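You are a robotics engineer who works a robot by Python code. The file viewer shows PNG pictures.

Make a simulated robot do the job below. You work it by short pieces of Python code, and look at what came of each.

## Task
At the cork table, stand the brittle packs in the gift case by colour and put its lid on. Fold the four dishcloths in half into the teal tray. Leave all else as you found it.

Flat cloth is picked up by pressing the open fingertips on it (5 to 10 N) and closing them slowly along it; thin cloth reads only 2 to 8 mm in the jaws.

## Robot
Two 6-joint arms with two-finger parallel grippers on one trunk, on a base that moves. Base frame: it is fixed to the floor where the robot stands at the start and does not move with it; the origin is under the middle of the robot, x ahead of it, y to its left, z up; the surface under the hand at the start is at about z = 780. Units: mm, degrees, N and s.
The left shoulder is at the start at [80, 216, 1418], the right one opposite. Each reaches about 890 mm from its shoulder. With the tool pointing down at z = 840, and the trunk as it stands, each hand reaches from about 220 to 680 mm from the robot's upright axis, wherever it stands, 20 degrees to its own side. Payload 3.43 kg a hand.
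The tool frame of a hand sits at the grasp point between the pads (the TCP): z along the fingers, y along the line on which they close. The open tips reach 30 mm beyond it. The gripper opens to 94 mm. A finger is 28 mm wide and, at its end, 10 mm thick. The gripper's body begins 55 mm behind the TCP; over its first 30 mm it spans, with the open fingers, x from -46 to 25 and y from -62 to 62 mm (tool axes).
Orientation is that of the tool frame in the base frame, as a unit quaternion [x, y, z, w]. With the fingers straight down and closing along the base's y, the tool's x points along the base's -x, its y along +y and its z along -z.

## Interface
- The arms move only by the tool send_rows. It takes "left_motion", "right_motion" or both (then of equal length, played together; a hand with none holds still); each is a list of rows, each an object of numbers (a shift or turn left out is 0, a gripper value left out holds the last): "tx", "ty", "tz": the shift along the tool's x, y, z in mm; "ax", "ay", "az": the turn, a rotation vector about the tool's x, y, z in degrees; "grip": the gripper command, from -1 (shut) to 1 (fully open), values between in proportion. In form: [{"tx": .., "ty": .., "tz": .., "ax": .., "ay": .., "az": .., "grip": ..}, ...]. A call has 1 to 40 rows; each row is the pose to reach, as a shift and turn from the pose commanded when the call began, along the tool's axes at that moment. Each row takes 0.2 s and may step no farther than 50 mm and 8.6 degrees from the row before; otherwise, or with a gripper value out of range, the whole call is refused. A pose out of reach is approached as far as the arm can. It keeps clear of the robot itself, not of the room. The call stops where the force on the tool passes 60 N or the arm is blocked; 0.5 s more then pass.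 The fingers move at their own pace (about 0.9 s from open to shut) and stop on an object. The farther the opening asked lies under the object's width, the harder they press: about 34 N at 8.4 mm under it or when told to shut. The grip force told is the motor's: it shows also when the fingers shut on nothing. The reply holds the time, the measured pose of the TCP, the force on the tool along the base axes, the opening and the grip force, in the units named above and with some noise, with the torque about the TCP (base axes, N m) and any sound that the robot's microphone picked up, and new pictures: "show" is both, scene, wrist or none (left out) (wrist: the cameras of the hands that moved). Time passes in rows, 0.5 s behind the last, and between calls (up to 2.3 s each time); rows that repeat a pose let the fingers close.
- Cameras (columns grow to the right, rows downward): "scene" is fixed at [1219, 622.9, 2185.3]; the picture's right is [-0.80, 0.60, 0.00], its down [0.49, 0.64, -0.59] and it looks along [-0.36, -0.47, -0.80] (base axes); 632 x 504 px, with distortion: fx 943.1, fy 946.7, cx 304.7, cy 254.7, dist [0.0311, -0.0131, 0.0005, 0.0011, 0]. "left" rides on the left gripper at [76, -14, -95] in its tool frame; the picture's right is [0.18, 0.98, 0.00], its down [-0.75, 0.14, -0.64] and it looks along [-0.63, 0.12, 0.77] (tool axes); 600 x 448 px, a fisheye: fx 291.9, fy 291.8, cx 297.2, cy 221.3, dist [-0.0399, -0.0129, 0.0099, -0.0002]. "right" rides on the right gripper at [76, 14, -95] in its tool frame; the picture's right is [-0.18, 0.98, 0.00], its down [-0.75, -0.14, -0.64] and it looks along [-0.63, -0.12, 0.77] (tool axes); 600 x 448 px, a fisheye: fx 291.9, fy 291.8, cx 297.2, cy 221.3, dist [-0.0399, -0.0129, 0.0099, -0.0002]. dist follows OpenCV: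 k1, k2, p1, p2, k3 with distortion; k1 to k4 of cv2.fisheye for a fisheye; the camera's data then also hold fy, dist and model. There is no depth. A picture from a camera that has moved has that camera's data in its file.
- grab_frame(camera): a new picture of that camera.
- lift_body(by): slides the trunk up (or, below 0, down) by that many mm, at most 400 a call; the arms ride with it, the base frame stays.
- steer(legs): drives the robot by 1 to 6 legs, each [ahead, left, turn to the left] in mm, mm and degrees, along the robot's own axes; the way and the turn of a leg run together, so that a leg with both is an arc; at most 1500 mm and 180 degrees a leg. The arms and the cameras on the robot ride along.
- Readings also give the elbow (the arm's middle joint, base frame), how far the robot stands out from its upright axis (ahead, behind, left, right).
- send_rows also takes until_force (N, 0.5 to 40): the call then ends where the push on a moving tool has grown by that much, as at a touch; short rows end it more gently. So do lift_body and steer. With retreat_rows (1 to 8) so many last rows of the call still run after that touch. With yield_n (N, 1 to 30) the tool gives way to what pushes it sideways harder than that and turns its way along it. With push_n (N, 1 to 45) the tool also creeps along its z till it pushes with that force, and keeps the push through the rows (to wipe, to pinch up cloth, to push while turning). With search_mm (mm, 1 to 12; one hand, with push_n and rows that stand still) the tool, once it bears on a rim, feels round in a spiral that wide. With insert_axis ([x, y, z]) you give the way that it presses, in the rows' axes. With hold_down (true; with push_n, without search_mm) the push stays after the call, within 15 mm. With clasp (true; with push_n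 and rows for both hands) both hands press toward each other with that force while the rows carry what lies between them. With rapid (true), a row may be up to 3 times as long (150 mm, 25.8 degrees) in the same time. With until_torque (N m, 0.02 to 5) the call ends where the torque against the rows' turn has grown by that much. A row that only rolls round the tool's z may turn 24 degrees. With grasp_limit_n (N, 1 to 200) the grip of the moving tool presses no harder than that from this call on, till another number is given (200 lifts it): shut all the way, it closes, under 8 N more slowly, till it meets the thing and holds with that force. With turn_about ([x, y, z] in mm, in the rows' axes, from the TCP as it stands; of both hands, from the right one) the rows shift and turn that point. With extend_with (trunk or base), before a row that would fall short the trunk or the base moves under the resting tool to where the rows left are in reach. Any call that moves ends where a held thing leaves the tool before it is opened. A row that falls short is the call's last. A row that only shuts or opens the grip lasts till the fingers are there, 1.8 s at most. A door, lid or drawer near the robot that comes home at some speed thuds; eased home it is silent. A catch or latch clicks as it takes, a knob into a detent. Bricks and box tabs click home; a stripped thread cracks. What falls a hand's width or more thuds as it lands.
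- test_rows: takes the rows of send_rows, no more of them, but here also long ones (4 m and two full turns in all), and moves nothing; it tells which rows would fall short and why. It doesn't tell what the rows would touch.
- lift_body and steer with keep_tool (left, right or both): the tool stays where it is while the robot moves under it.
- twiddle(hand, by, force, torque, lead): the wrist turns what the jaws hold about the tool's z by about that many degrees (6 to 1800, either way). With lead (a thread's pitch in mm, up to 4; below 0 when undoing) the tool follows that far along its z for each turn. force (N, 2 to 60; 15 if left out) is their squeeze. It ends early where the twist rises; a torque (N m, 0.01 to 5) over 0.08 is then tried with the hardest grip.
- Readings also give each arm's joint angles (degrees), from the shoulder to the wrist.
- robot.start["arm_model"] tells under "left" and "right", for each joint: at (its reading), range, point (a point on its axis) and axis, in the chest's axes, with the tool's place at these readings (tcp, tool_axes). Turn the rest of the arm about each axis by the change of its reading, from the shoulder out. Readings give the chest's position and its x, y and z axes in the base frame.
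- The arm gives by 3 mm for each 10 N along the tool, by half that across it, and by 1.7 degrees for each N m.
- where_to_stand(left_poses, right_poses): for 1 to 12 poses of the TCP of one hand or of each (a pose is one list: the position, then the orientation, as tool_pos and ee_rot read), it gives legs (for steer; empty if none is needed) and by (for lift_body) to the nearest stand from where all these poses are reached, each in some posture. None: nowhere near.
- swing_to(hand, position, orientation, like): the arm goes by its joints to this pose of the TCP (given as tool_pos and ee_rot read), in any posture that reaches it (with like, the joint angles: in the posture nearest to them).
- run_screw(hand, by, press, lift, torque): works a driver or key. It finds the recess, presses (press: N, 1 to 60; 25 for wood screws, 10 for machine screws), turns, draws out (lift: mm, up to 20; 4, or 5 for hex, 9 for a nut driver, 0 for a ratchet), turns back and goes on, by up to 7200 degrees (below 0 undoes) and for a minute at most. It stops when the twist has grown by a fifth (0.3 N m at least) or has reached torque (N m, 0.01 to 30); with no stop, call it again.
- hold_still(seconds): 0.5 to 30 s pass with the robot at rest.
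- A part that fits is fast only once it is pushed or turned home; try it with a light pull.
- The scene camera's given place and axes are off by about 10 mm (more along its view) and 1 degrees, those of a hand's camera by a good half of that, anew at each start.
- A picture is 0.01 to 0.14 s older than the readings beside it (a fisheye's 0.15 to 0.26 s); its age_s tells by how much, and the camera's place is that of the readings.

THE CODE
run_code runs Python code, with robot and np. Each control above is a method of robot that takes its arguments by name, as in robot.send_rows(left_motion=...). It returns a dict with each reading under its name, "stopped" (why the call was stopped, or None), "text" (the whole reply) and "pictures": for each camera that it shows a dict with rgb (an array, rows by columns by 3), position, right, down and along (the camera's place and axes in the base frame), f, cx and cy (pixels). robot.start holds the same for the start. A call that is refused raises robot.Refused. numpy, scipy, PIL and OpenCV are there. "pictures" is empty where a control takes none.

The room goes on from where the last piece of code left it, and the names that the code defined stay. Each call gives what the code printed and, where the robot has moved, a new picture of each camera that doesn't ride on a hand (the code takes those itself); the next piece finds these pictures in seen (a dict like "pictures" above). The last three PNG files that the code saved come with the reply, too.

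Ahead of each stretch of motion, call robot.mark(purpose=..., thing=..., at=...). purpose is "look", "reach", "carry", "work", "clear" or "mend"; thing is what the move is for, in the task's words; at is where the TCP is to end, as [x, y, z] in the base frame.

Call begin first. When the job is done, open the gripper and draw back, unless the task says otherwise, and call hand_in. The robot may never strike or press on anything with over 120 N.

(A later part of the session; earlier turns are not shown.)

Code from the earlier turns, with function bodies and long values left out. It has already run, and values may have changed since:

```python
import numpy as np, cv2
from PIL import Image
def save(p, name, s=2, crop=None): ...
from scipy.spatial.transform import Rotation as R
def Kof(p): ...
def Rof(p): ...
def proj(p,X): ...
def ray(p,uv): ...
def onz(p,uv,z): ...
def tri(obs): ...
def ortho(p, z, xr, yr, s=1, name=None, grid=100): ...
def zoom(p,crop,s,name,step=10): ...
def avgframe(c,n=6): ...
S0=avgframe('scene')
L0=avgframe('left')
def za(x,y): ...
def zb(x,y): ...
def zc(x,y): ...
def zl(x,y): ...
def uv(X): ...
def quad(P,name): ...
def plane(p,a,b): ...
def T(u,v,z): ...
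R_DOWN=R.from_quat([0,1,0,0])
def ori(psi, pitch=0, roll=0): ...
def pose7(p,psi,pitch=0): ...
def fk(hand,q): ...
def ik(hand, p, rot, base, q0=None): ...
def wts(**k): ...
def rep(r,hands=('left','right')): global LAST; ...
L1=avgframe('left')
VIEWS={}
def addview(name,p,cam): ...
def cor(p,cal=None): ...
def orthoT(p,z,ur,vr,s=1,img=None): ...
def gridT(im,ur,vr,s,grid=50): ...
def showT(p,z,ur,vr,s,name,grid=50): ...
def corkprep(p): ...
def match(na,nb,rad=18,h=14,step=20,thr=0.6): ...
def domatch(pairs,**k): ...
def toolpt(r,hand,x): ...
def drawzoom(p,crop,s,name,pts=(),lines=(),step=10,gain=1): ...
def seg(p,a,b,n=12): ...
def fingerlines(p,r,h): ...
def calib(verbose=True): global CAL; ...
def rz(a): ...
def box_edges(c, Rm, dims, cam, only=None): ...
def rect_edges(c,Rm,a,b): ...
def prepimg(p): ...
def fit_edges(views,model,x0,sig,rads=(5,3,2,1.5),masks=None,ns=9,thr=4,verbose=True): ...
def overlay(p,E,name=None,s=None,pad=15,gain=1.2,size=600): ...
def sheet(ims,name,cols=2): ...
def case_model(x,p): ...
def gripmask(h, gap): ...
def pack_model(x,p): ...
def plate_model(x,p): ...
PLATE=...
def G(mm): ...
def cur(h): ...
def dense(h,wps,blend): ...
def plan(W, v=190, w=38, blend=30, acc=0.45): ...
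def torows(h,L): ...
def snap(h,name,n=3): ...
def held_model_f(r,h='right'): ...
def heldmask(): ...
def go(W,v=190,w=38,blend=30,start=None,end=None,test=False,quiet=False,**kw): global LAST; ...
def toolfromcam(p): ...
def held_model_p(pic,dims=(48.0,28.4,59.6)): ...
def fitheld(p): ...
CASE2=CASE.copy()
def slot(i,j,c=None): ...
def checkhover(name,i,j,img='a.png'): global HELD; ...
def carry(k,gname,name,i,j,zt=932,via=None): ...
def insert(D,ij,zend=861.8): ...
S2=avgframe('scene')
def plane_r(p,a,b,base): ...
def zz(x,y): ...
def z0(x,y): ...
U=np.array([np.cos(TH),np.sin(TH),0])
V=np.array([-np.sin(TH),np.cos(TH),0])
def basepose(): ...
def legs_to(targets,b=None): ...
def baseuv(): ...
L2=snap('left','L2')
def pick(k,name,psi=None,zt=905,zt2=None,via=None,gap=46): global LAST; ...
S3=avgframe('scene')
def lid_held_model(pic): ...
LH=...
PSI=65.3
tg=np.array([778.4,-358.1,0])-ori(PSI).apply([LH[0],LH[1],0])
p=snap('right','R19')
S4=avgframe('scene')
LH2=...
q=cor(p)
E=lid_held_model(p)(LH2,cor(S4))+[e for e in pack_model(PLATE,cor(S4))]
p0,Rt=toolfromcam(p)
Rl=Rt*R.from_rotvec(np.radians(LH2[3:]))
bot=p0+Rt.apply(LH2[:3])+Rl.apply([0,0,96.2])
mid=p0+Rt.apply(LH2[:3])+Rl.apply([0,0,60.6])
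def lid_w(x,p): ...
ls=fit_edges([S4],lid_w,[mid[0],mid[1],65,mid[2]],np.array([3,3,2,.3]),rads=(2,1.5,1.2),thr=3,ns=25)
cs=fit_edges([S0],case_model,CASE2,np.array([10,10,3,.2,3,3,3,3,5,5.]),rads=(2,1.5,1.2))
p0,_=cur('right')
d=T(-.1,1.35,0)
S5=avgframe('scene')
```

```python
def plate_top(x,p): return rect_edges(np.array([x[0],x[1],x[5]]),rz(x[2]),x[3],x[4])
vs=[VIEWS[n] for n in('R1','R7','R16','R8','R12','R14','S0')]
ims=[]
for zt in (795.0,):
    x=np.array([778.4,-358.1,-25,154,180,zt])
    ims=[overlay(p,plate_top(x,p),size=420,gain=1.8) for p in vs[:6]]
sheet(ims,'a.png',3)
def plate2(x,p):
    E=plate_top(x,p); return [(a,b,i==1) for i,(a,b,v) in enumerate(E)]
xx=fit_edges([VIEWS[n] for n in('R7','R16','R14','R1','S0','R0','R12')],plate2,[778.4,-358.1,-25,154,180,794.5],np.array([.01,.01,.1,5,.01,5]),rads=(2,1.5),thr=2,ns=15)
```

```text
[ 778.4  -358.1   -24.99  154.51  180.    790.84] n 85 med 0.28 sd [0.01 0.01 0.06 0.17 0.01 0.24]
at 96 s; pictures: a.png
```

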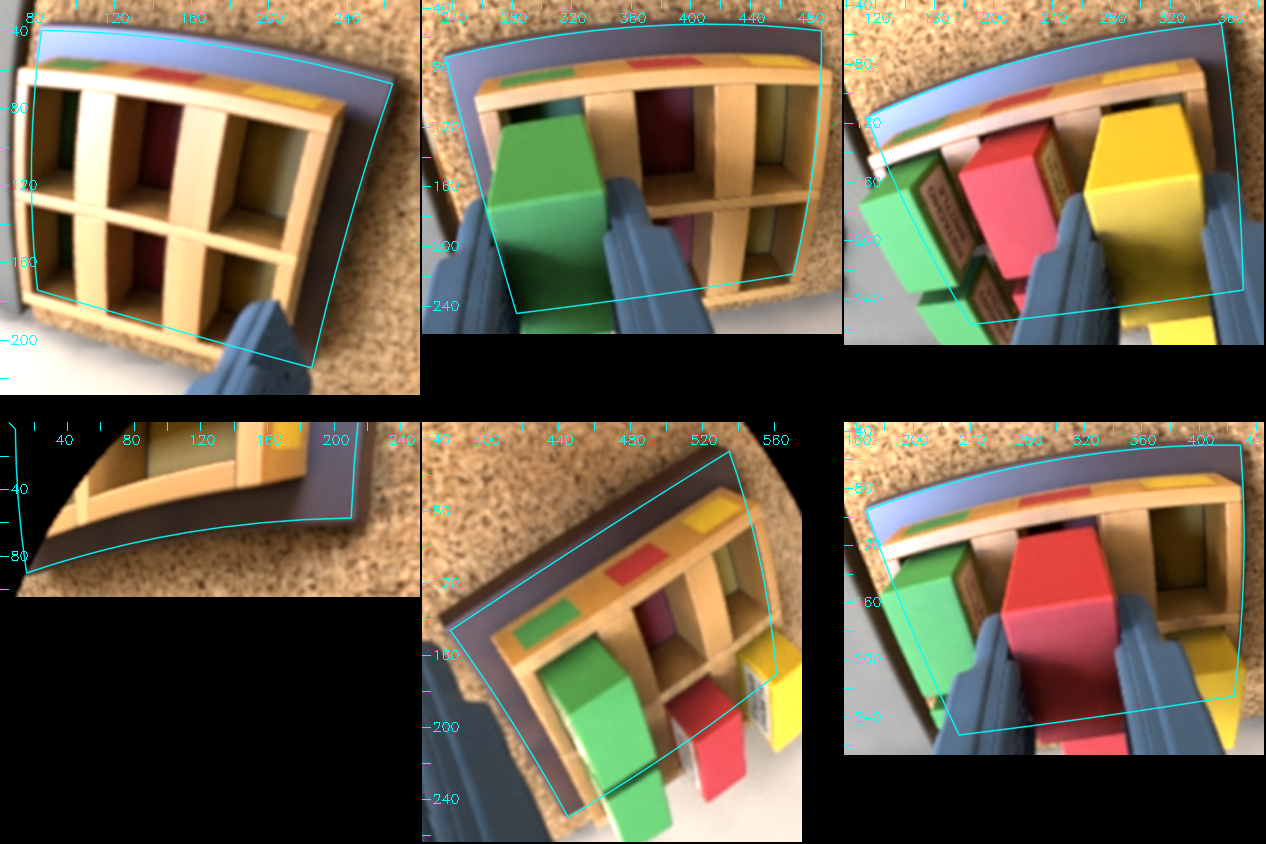

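```python
robot.mark(purpose='work',thing='lid of the gift case',at=[779.3,-358.9,898])
r=robot.send_rows(right_motion=[{'tz':2},{'tz':4},{'tz':6},{'tz':8},{'tz':8}]); rep(r,('right',)); print(r['right_moment'])
p=snap('right','R20'); LH3=fit_edges([p],lid_held_model(p),LH2,np.array([3,2,3,1,2,2]),masks=[gripmask('right',28)],rads=(4,3,2,1.5),thr=2,ns=25)
```

```text
t=97.5 stopped=None
 right: p=[ 779.2 -358.8  900.7] uv=[857.8   4.1] psi/pitch/roll=[65.3  0.1 -0.3] F=[-2.3, 2.8, 16.2] gap=26.9 gf=29.0
 base=[356.0, 278.2, -25.1] chest=[355.6, 276.9, 1417.5] right joints allow a turn about the tool's z of: [280.0, -60.0]
[-0.12, 0.0, -0.16]
[0.19 1.03 9.38 0.03 0.12 0.41] n 64 med 0.08 sd [0.12 0.6  0.1  0.51 0.09 0.08]
at 98 s; pictures: scene
```

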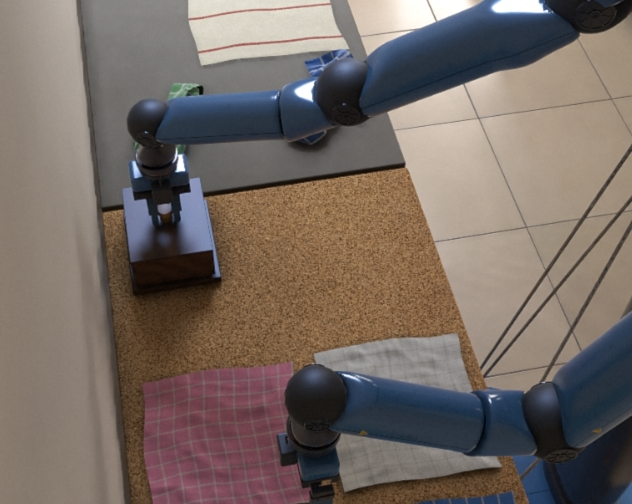

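```python
showT(L2,781,(560,1000),(200,1300),1.15,'a.png')
showT(S4,781,(350,1000),(200,650),1.5,'b.png')
q=cor(L0); print('door foot',uv(onz(q,[(448,178),(470,158),(520,102),(441,178)],0)))
q=cor(L1); print('door foot',uv(onz(q,[(487,78),(514,49),(537,30)],0)))
q=cor(L2)
for z in (781,808,812): print(z,uv(onz(q,[(560,81),(576,86),(548,289),(597,222),(465,262),(540,291)],z))[:,:2].round().tolist())
p=VIEWS['R8']; zoom(p,(500,230,600,380),6,'c.png')
```

```text
door foot [[ 422.2 1229.2    0. ]
 [ 274.1 1235.     0. ]
 [-122.2 1219.7    0. ]
 [ 447.1 1199.4    0. ]]
door foot [[  54.5 1237.7    0. ]
 [-163.6 1220.6    0. ]
 [-361.2 1227.7    0. ]]
781 [[569.0, 859.0], [556.0, 898.0], [957.0, 1242.0], [734.0, 1226.0], [893.0, 861.0], [964.0, 1206.0]]
808 [[576.0, 826.0], [564.0, 862.0], [925.0, 1172.0], [725.0, 1157.0], [867.0, 829.0], [932.0, 1139.0]]
812 [[577.0, 822.0], [565.0, 857.0], [920.0, 1162.0], [723.0, 1147.0], [864.0, 824.0], [927.0, 1129.0]]
at 98 s; pictures: a.png, b.png, c.png
```

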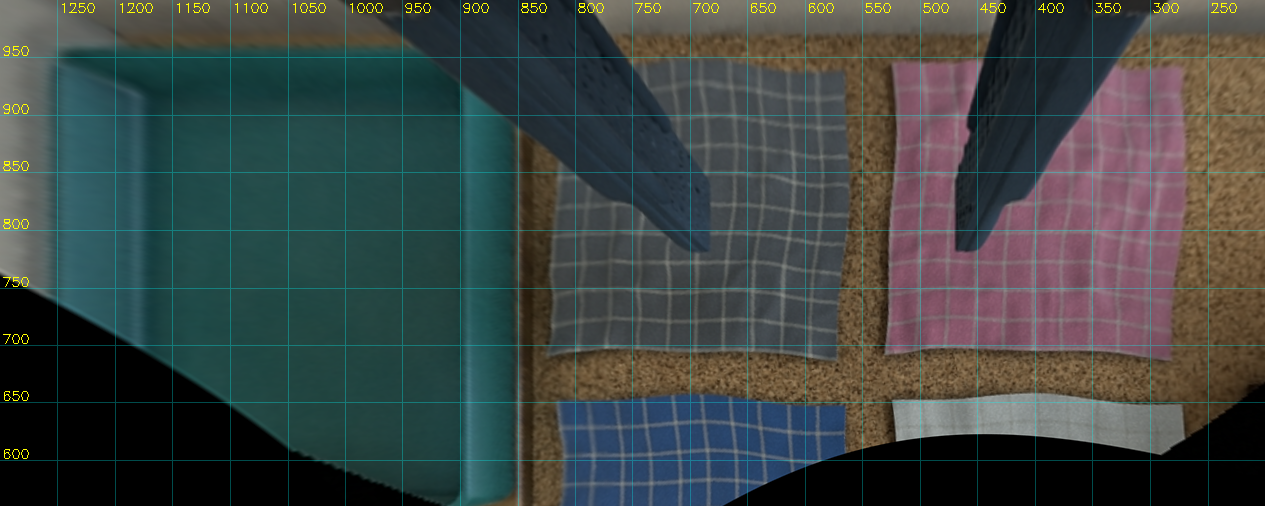

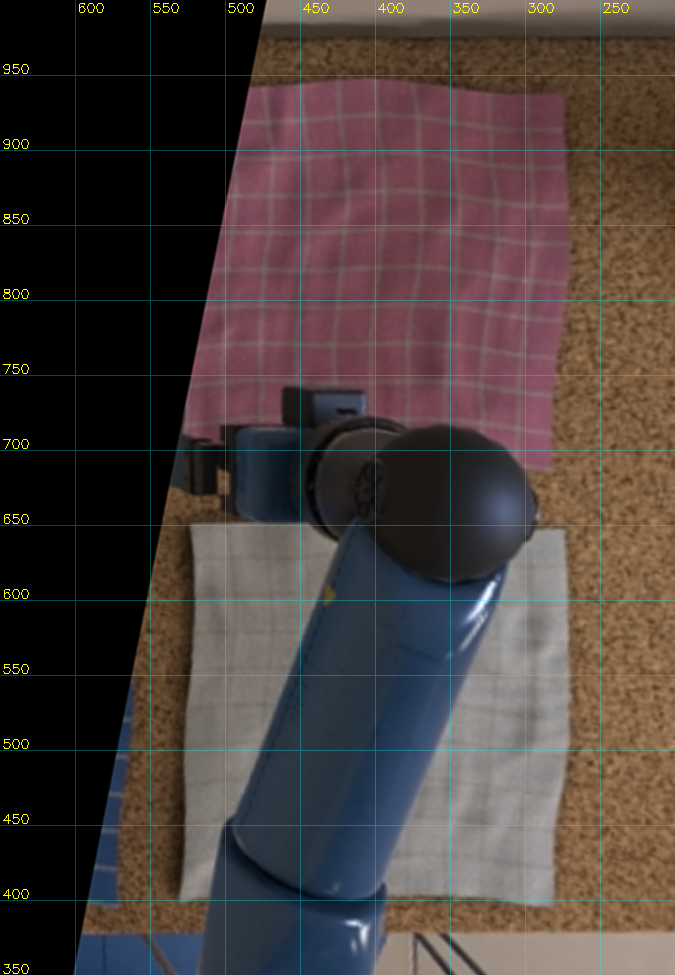

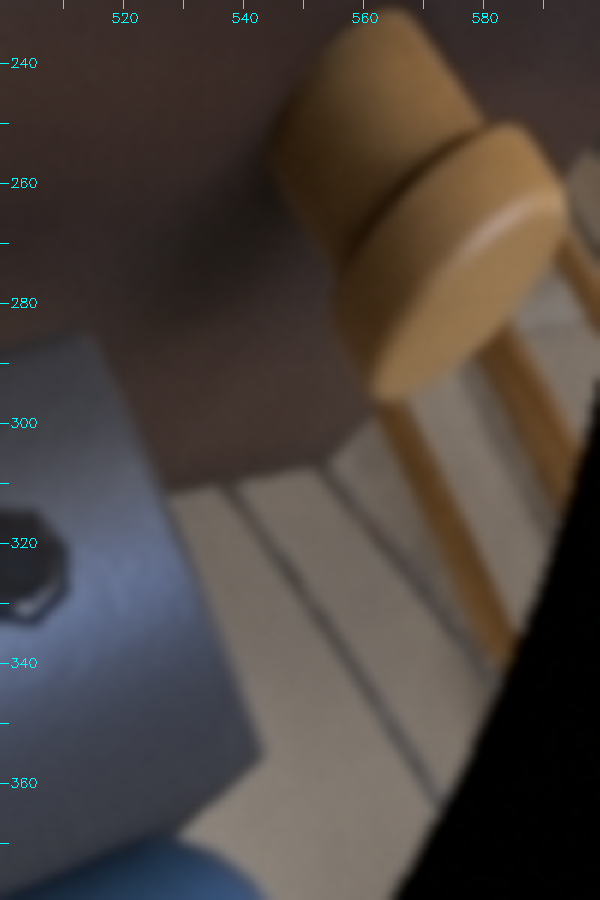

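```python
def cloth_outline(p,ur,vr,z=781,s=2):
    im=orthoT(cor(p),z,ur,vr,s).astype(np.float32); b=cv2.GaussianBlur(im,(0,0),1.5)+1
    m=(b[...,2]/b[...,1]>0.80)&(b.sum(2)>60)
    m=cv2.morphologyEx(m.astype(np.uint8),cv2.MORPH_OPEN,np.ones((5,5),np.uint8))
    n,lab=cv2.connectedComponents(m); return lab==lab[lab.shape[0]//2,lab.shape[1]//2],im
def edges_at(m,ur,vr,s,v):
    c=int((vr[1]-v)*s); rows=np.where(m[:,c-6:c+7].mean(1)>.5)[0]; return ur[1]-rows.max()/s,ur[1]-rows.min()/s
def side_at(m,ur,vr,s,u):
    r=int((ur[1]-u)*s); c=np.where(m[r-6:r+7].mean(0)>.5)[0]; return vr[1]-c.max()/s,vr[1]-c.min()/s
ur=(382,672);vr=(255,548)
for pp in (S0,L0):
    m,im=cloth_outline(pp,ur,vr)
    print([(v,np.round(edges_at(m,ur,vr,2,v),1).tolist(),round(np.mean(edges_at(m,ur,vr,2,v)),1)) for v in (290,310,400,495,515)],side_at(m,ur,vr,2,525))
showT(S0,781,ur,vr,3,'a.png')
# wall corner, handle, leg
q=cor(L2); d=ray(q,[(541,298),(568,366)]); 
for dd in d:
    t=(985-q['position']@U)/(dd@U); print('corner at u=985',uv(q['position']+t*dd))
q=cor(L0); print('leg foot',uv(onz(q,[(386,117),(383,121),(391,116)],0)))
for px in [(420,160),(440,183),(413,163),(425,157)]:
    dd=ray(q,[px])[0]; t=(790-q['position']@V)/(dd@V); print('leg at v=790',uv(q['position']+t*dd))
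for nm,pp,pxs in (('L0',L0,[(556,355),(567,347),(563,362),(570,370)]),('L1',L1,[(582,316),(592,309)])):
    q=cor(pp)
    for px in pxs:
        dd=ray(q,[px])[0]; t=(1225-q['position']@V)/(dd@V); print(nm,'handle plate',uv(q['position']+t*dd))
q=cor(VIEWS['R8']); dd=ray(q,[(565,297),(583,338),(583,285),(592,268)]); print('chair dirs',uv(q['position']),np.round(uv(dd*100),0))
q=cor(L1)
for px in [(462,180),(500,235),(540,320),(472,178),(520,235),(570,350)]:
    dd=ray(q,[px])[0]; t=(1210-q['position']@V)/(dd@V); print('frame',uv(q['position']+t*dd))
```

```text
[(290, [395.0, 648.5], np.float64(521.8)), (310, [397.5, 649.0], np.float64(523.2)), (400, [402.5, 658.5], np.float64(530.5)), (495, [403.5, 652.5], np.float64(528.0)), (515, [401.0, 652.5], np.float64(526.8))] (np.float64(269.5), np.float64(527.0))
[(290, [396.0, 672.0], np.float64(534.0)), (310, [400.0, 672.0], np.float64(536.0)), (400, [403.0, 662.0], np.float64(532.5)), (495, [405.5, 655.5], np.float64(530.5)), (515, [392.5, 658.5], np.float64(525.5))] (np.float64(271.5), np.float64(528.0))
corner at u=985 [[ 985.  1234.3  787.2]]
corner at u=985 [[ 985.  1227.4  995.4]]
leg foot [[418.6 786.3   0. ]
 [439.1 788.7   0. ]
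 [401.8 798.9   0. ]]
leg at v=790 [[414.2 790.  360.4]]
leg at v=790 [[404.6 790.  492.8]]
leg at v=790 [[437.2 790.  346.5]]
leg at v=790 [[396.6 790.  367.1]]
L0 handle plate [[ 382.9 1225.   931.3]]
L0 handle plate [[ 342.5 1225.   930.8]]
L0 handle plate [[ 369.9 1225.   964.2]]
L0 handle plate [[ 357.8 1225.   999.6]]
L1 handle plate [[ 375.4 1225.   931. ]]
L1 handle plate [[ 348.  1225.   933.5]]
chair dirs [[740.8  76.  930.2]] [[-86.  43. -28.]
 [-89.  44. -13.]
 [-89.  36. -27.]
 [-91.  31. -28.]]
frame [[ 455.6 1210.   387.2]]
frame [[ 456.1 1210.   632.9]]
frame [[ 466.1 1210.   881. ]]
frame [[ 426.2 1210.   408.5]]
frame [[ 411.8 1210.   670.8]]
frame [[ 430.4 1210.   979.7]]
at 98 s; pictures: a.png
```

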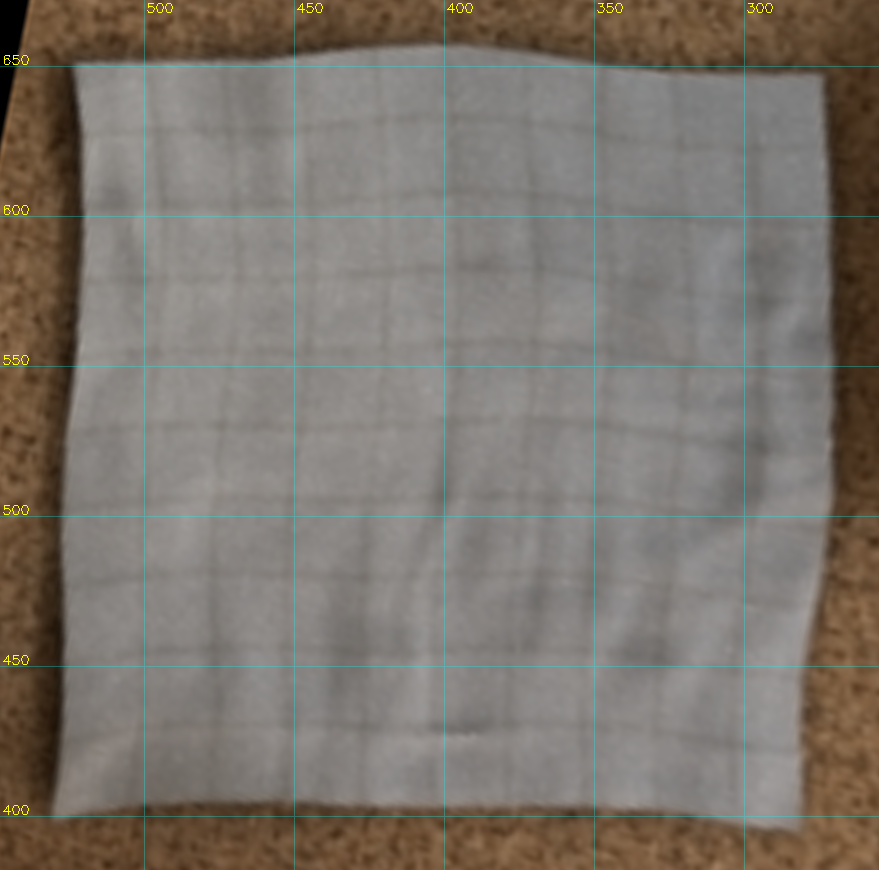

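```python
p0,_=cur('right')
robot.mark(purpose='clear',thing='lid of the gift case',at=[p0[0],p0[1],940])
LAST=robot.send_rows(right_motion=[{'tz':-4},{'tz':-8},{'tz':-8,'grip':G(46)}],grasp_limit_n=200); rep(LAST,('right',))
p0,_=cur('right'); l0,_=cur('left')
pr=T(524.5,303,822); pl_=T(530,494,822)
W={'right':[([p0[0],p0[1],945],None,None,130),(pr+[0,0,50],65,None),(pr,None,None,100)],
   'left':[(l0+.08*(pl_+[0,0,50]-l0),-17,46),(pl_+[0,0,50],65,None),(pl_,None,None,100)]}
go(W,blend=[22,30],test=True);
```

```text
t=99.4 stopped=None
 right: p=[ 778.6 -358.   899.1] uv=[856.9   4.6] psi/pitch/roll=[65.6  0.2 -0.1] F=[0.2, -0.9, 0.8] gap=46.0 gf=0.1
 base=[356.1, 278.2, -25.1] chest=[357.5, 273.8, 1417.4] right joints allow a turn about the tool's z of: [280.0, -60.0]
19 rows: every row is in reach
at 99 s; pictures: scene
```

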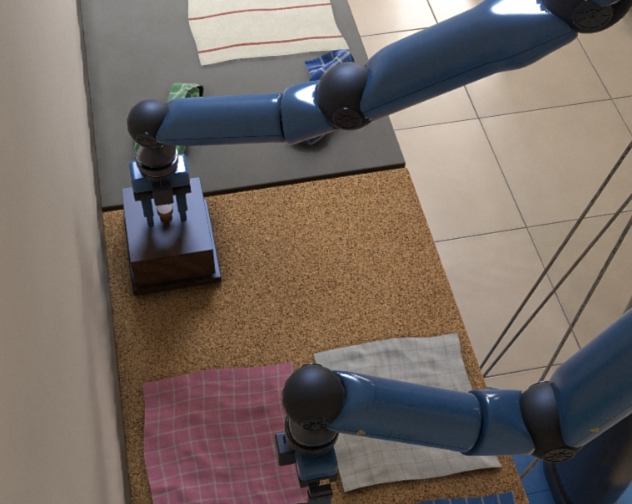

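```python
r17=VIEWS['R17']['r']; q=cor(S3)
Lns=[seg(q,toolpt(r17,'right',[x_,-10,-100]),toolpt(r17,'right',[x_,40,-100])) for x_ in (76,100,120)]+[seg(q,toolpt(r17,'right',[x_,-30,-70]),toolpt(r17,'right',[x_,30,-70])) for x_ in (-46,)]
drawzoom(S3,(300,120,430,260),7,'a.png',lines=Lns,gain=1.4);
```

```text
at 99 s; pictures: a.png
```

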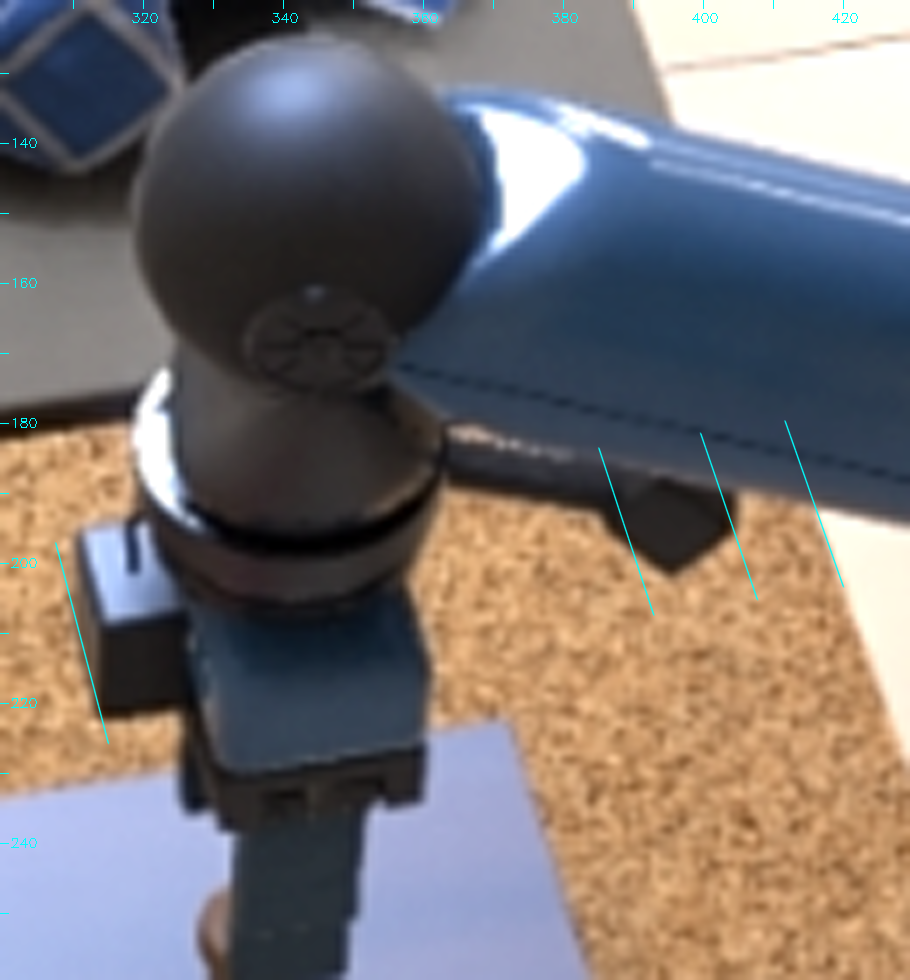

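```python
robot.mark(purpose='reach',thing='light grey dishcloth',at=list(pr-[0,0,12]))
go(W,blend=[22,30],end=[None,None])
a=snap('right','R21');b=snap('left','L3')
def marks(p,h,img,pts=()):
    q=cor(p); r=p['r']; Ls=[]
    for X in pts: Ls+=[seg(q,X-12*U,X+12*U),seg(q,X-12*V,X+12*V)]
    return drawzoom(p,(0,0,600,448),1.5,img,lines=Ls,step=50,gain=1.2)
def below(h,z=781): p_,_=cur(h); return np.array([p_[0],p_[1],z])
sheet([marks(a,'right',None,[below('right')]),marks(b,'left',None,[below('left')])],'a.png',1)
```

```text
t=104.0 stopped=None
 right: p=[604.   53.3 821.9] uv=[524.9 303.6] psi/pitch/roll=[65.  -0.1  0.1] F=[0.0, -0.4, 1.9] gap=46.0 gf=0.0
 left: p=[689.  224.  821.9] uv=[529.8 494.2] psi/pitch/roll=[65. -0.  0.] F=[0.4, 0.6, 0.2] gap=46.0 gf=0.2
 base=[356.1, 278.2, -25.1] chest=[357.4, 273.9, 1417.4] left joints allow a turn about the tool's z of: [280.0, -50.0] | right joints allow a turn about the tool's z of: [230.0, -110.0]
at 104 s; pictures: scene, a.png
```

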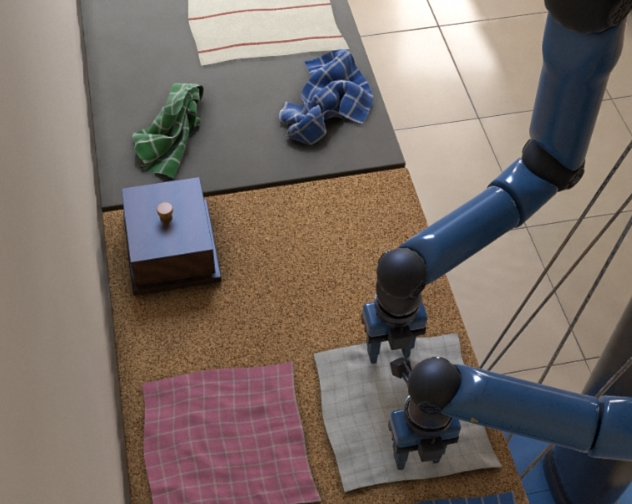

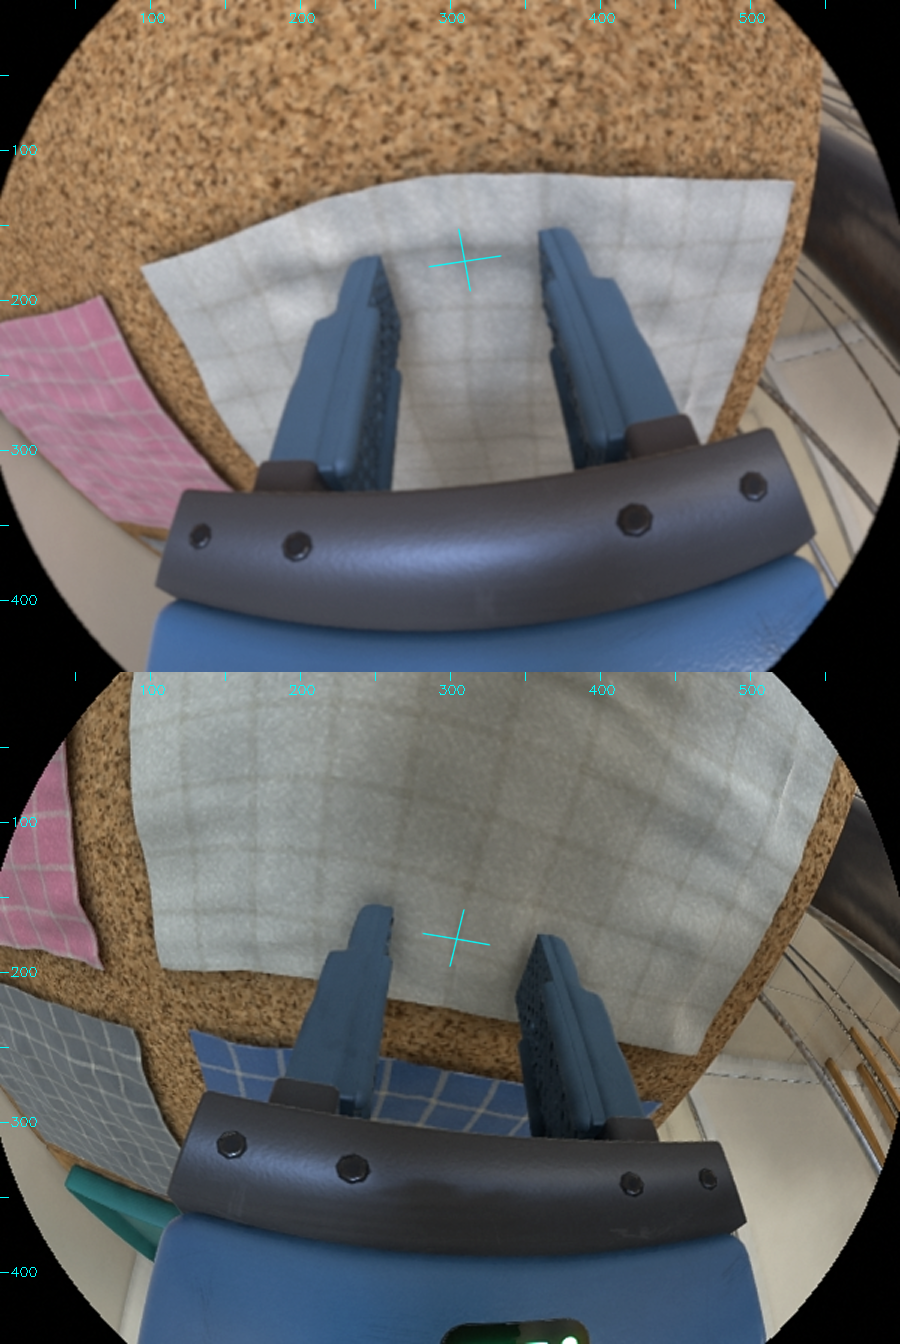

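```python
robot.mark(purpose='work',thing='light grey dishcloth',at=list(pr-[0,0,12]))
rows=[{'tz':4}]+[{'tz':7}]*6
r=robot.send_rows(left_motion=rows,right_motion=rows,push_n=7); rep(r); print(r['left_moment'],r['right_moment'])
```

```text
t=105.7 stopped=None
 left: p=[689.1 223.9 811.6] uv=[529.9 494.1] psi/pitch/roll=[65.   0.2 -0.1] F=[0.8, 1.2, 6.5] gap=45.8 gf=0.1
 right: p=[603.8  53.  811.7] uv=[524.8 303.2] psi/pitch/roll=[65.  -0.2 -0. ] F=[-0.2, 0.7, 5.3] gap=46.0 gf=0.2
 base=[356.1, 278.2, -25.1] chest=[356.6, 274.3, 1417.5] left joints allow a turn about the tool's z of: [280.0, -50.0] | right joints allow a turn about the tool's z of: [230.0, -110.0]
[0.13, 0.26, 0.18] [-0.43, 0.04, 0.05]
at 106 s; pictures: scene
```

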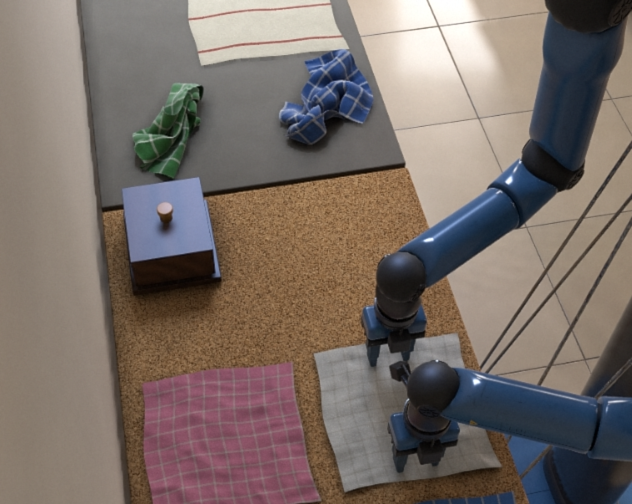

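```python
rows=[{'tz':0}]*2+[{'grip':G(g)} for g in (40,34,28,22,16,10,0,0)]
r=robot.send_rows(left_motion=rows,right_motion=rows,push_n=7.5); rep(r)
a=snap('right','R22');b=snap('left','L4')
sheet([marks(a,'right',None),marks(b,'left',None)],'a.png',1)
zoom(avgframe('scene'),(300,300,520,504),4.5,'b.png',20)
```

```text
t=115.3 stopped=None
 left: p=[688.8 222.9 811.6] uv=[530.1 493.1] psi/pitch/roll=[65.1  0.2 -0.1] F=[1.2, -1.9, 6.3] gap=2.5 gf=12.7
 right: p=[603.8  53.8 811.6] uv=[524.5 303.9] psi/pitch/roll=[64.8 -0.3  0. ] F=[0.0, 0.9, 6.0] gap=2.5 gf=13.9
 base=[356.1, 278.2, -25.0] chest=[355.9, 274.2, 1417.4] left joints allow a turn about the tool's z of: [280.0, -50.0] | right joints allow a turn about the tool's z of: [230.0, -110.0]
at 115 s; pictures: scene, a.png, b.png
```

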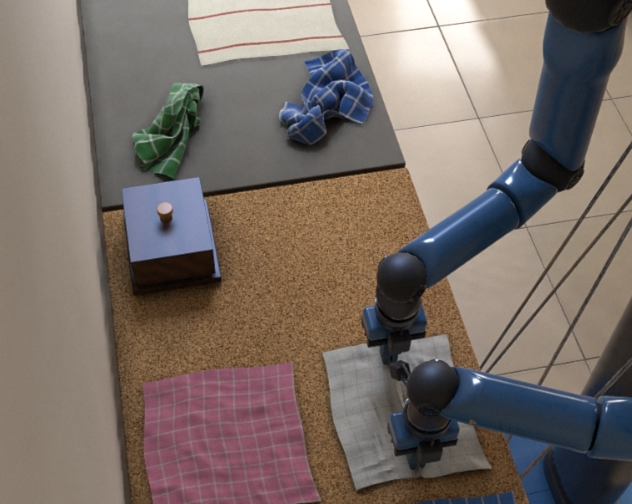

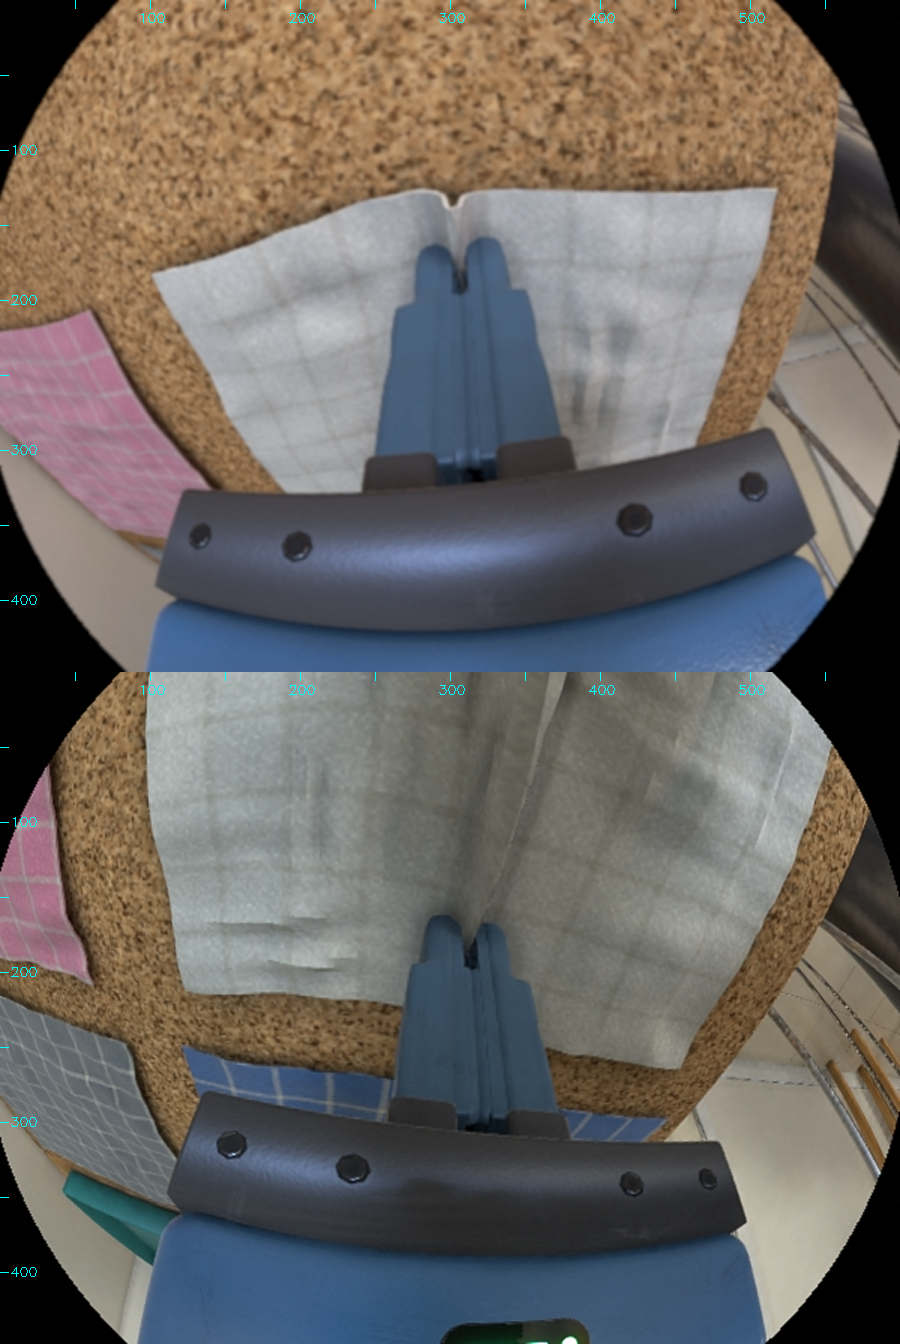

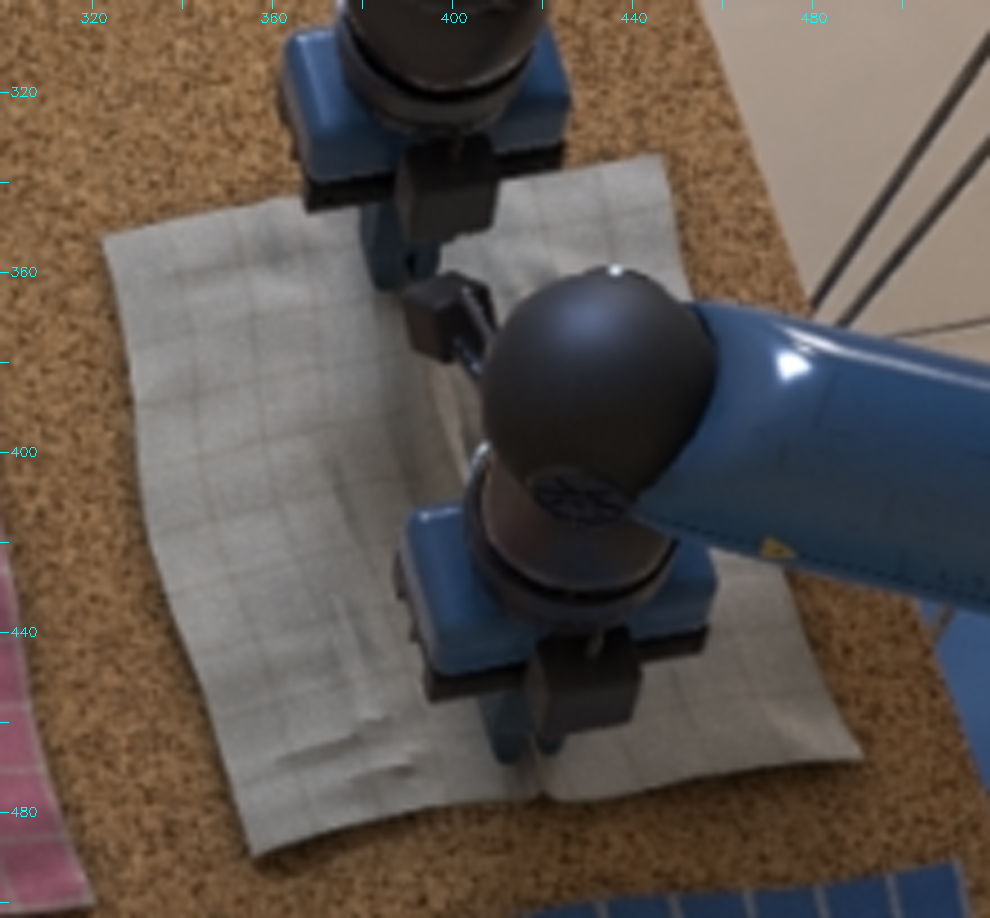

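```python
def tipq(t,psi=65): return R.from_rotvec(-np.radians(t)*V)*ori(psi)
def tip(u,v,z,t,psi=65): q=tipq(t,psi); return T(u,v,z)-q.apply([0,0,30]),q
def inrobot(p,base):
    q=dict(cor(p)); Rb=rz(base[2]); q['position']=Rb.T@(q['position']-[base[0],base[1],0]); q['right'],q['down'],q['along']=Rof(q)@Rb; return q
qa=inrobot(S0,(0.3,-0.1,0)); qb=inrobot(S2,(266,149.3,4.95))
print('e-stop',tri([(qa,z0(366,990)),(qb,zz(263,1292))]))
for z in (300,240,120): ortho(qa,z,(-100,450),(-400,400),.75,None,50)
Image.fromarray(np.vstack([ortho(qa,z,(-100,420),(-350,400),1,None,50) for z in (260,60)])).save('a.png')
def chk(base_uv,zs,pts,sep=190):
    X=T(base_uv[0],base_uv[1],0); base=(X[0],X[1],base_uv[2]-25,zs); seeds={'right':np.array(LAST['right_joint angles']),'left':np.array(LAST['left_joint angles'])}
    for u,v,z,t in pts:
        s=f'{u,v,z,t}'
        for h,dv in (('right',-sep/2),('left',sep/2)):
            p_,q_=tip(u,v+dv,z,t); q,e=ik(h,p_,q_,base,seeds[h]); seeds[h]=q; s+=f' | {h[0]} {np.round(q[[0,1,3,4,5,6]]).astype(int).tolist()} e={e:.0f}'
        print(s)
print('tray');chk((80,840,5),1320,[(700,1012,945,35),(890,1012,915,45),(883,1012,895,45),(820,1012,850,40),(760,1012,792,35),(740,1012,895,30),(620,1012,792,25)])
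print('C');chk((80,840,5),1320,[(522,697,782,0),(540,697,860,10),(600,800,945,25)])
print('B');chk((208,400,0),1320,[(818,400,782,0),(818,400,860,15),(800,450,945,35)])
print('D');chk((190,470,10),1320,[(818,698,782,0),(818,698,860,15),(800,650,945,35)])
print('A');chk((208,400,0),1417,[(527,398,782,0),(527,398,900,10),(560,398,960,20),(750,520,1020,35)])
```

```text
e-stop (array([ 82.9, 142.9, 272.7]), [0.5309194302154137, 0.5309194302153176])
tray
(700, 1012, 945, 35) | r [-31, 25, 95, -20, -91, -59] e=0 | l [1, 18, 107, 3, -90, 85] e=0
(890, 1012, 915, 45) | r [-23, 49, 43, -24, -53, -54] e=0 | l [-1, 41, 58, 4, -54, 85] e=0
(883, 1012, 895, 45) | r [-23, 48, 42, -25, -51, -53] e=0 | l [-1, 39, 57, 4, -51, 84] e=0
(820, 1012, 850, 40) | r [-25, 37, 55, -22, -58, -54] e=0 | l [0, 29, 68, 4, -58, 84] e=0
(760, 1012, 792, 35) | r [-28, 30, 60, -21, -61, -52] e=0 | l [0, 21, 73, 4, -60, 84] e=0
(740, 1012, 895, 30) | r [-28, 31, 79, -16, -84, -59] e=0 | l [0, 24, 90, 3, -84, 85] e=0
(620, 1012, 792, 25) | r [-35, 15, 87, -16, -82, -51] e=0 | l [2, 5, 100, 3, -80, 83] e=0
C
(522, 697, 782, 0) | r [10, -1, 108, 0, -107, -95] e=0 | l [-40, 18, 84, 0, -102, 125] e=0
(540, 697, 860, 10) | r [10, -1, 122, 1, -111, -95] e=0 | l [-42, 18, 98, -6, -108, 125] e=0
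(600, 800, 945, 25) | r [-8, 6, 128, -6, -109, -80] e=0 | l [-30, 15, 115, -11, -107, 110] e=0
B
(818, 400, 782, 0) | r [-13, 32, 62, 0, -94, -77] e=0 | l [-13, 32, 61, 0, -94, 103] e=0
(818, 400, 860, 15) | r [-14, 23, 89, -4, -98, -77] e=0 | l [-14, 23, 89, -4, -98, 103] e=0
(800, 450, 945, 35) | r [-24, 16, 110, -14, -93, -70] e=0 | l [-11, 12, 116, -6, -93, 98] e=0
D
(818, 698, 782, 0) | r [-23, 53, 23, 0, -76, -57] e=0 | l [-1, 45, 38, 0, -83, 81] e=0
(818, 698, 860, 15) | r [-26, 36, 68, -9, -91, -55] e=0 | l [0, 31, 76, 3, -92, 80] e=0
(800, 650, 945, 35) | r [-28, 22, 101, -21, -93, -58] e=0 | l [-4, 19, 105, 4, -89, 85] e=0
A
(527, 398, 782, 0) | r [-26, -14, 103, 0, -90, -64] e=0 | l [-27, -13, 103, 0, -90, 117] e=0
(527, 398, 900, 10) | r [-31, -19, 128, -5, -101, -60] e=0 | l [-32, -18, 128, -5, -101, 120] e=0
(560, 398, 960, 20) | r [-32, -17, 136, -11, -101, -62] e=0 | l [-33, -17, 136, -11, -102, 119] e=0
(750, 520, 1020, 35) | r [-36, 13, 109, -20, -93, -60] e=0 | l [0, 2, 124, 0, -91, 90] e=0
at 115 s; pictures: a.png
```

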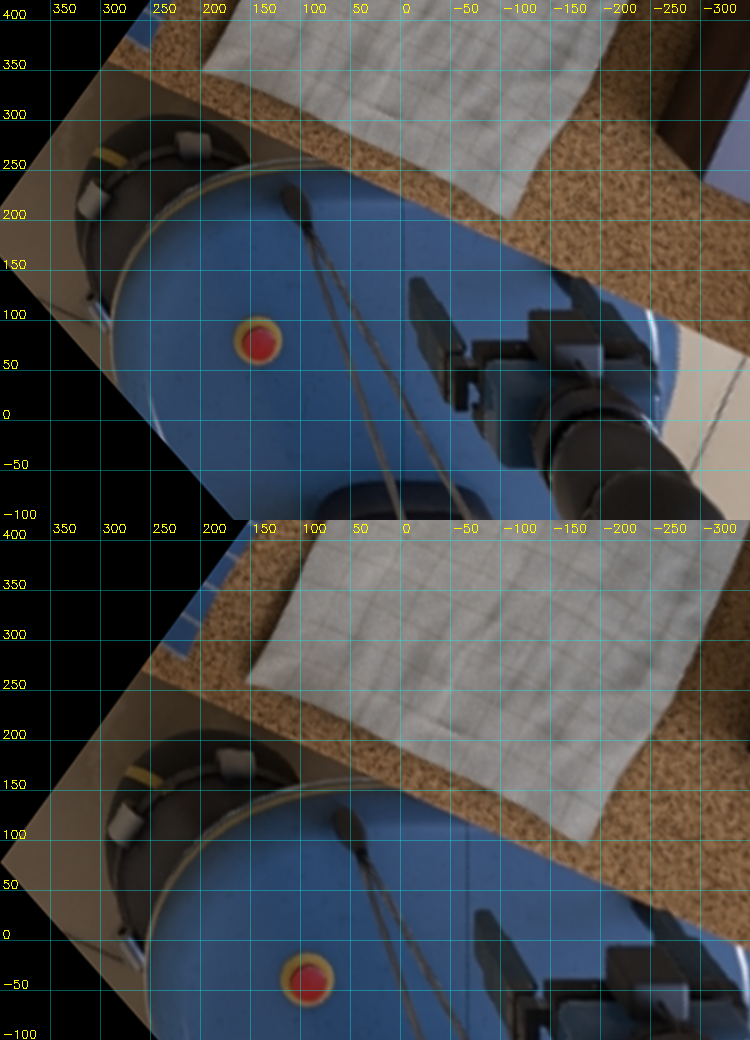

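```python
SEP=188.5
def both(pts,sep=None):
    sep=sep or SEP; W={'right':[],'left':[]}
    for pt in pts:
        u,v,z,t=pt[:4]; g=pt[4] if len(pt)>4 else None
        for h,dv in (('right',-sep/2),('left',sep/2)):
            p_,q_=tip(u,v+dv,z,t); W[h].append((p_,q_,g)+tuple(pt[5:6]))
    return W
def tips():
    o=[]
    for h in('right','left'):
        p_,q_=cur(h); o.append(uv(p_+q_.apply([0,0,30]))[0])
    return np.array(o)
def look2(n,s=1.5):
    a=snap('right','R'+n);b=snap('left','L'+n)
    sheet([marks(a,'right',None),marks(b,'left',None)],'a.png',1); return a,b
robot.mark(purpose='carry',thing='light grey dishcloth',at=list(tip(760,917,792,35)[0]))
W=both([(527.3,398.5,900,6),(560,398.5,950,20)])
go(W,v=110,blend=30,test=True)
go(W,v=110,blend=30,end=[None,None]); print(tips())
look2('30'); zoom(avgframe('scene'),(260,260,500,504),4,'b.png',20)
```

```text
11 rows: every row is in reach
t=118.0 stopped=None
 right: p=[627.   42.2 976.4] uv=[550.4 303.2] psi/pitch/roll=[ 65.1  -0.  -19.9] F=[0.3, 2.2, -1.5] gap=2.5 gf=13.2
 left: p=[707.3 215.5 975.2] uv=[550.  494.2] psi/pitch/roll=[ 65.    0.  -19.7] F=[-1.2, 1.9, 0.3] gap=2.5 gf=12.0
 base=[356.1, 278.2, -25.1] chest=[357.2, 274.0, 1417.4] left joints allow a turn about the tool's z of: [290.0, -50.0] | right joints allow a turn about the tool's z of: [230.0, -110.0]
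[[560.7 303.2 948.2]
 [560.1 494.2 947. ]]
at 119 s; pictures: scene, a.png, b.png
```

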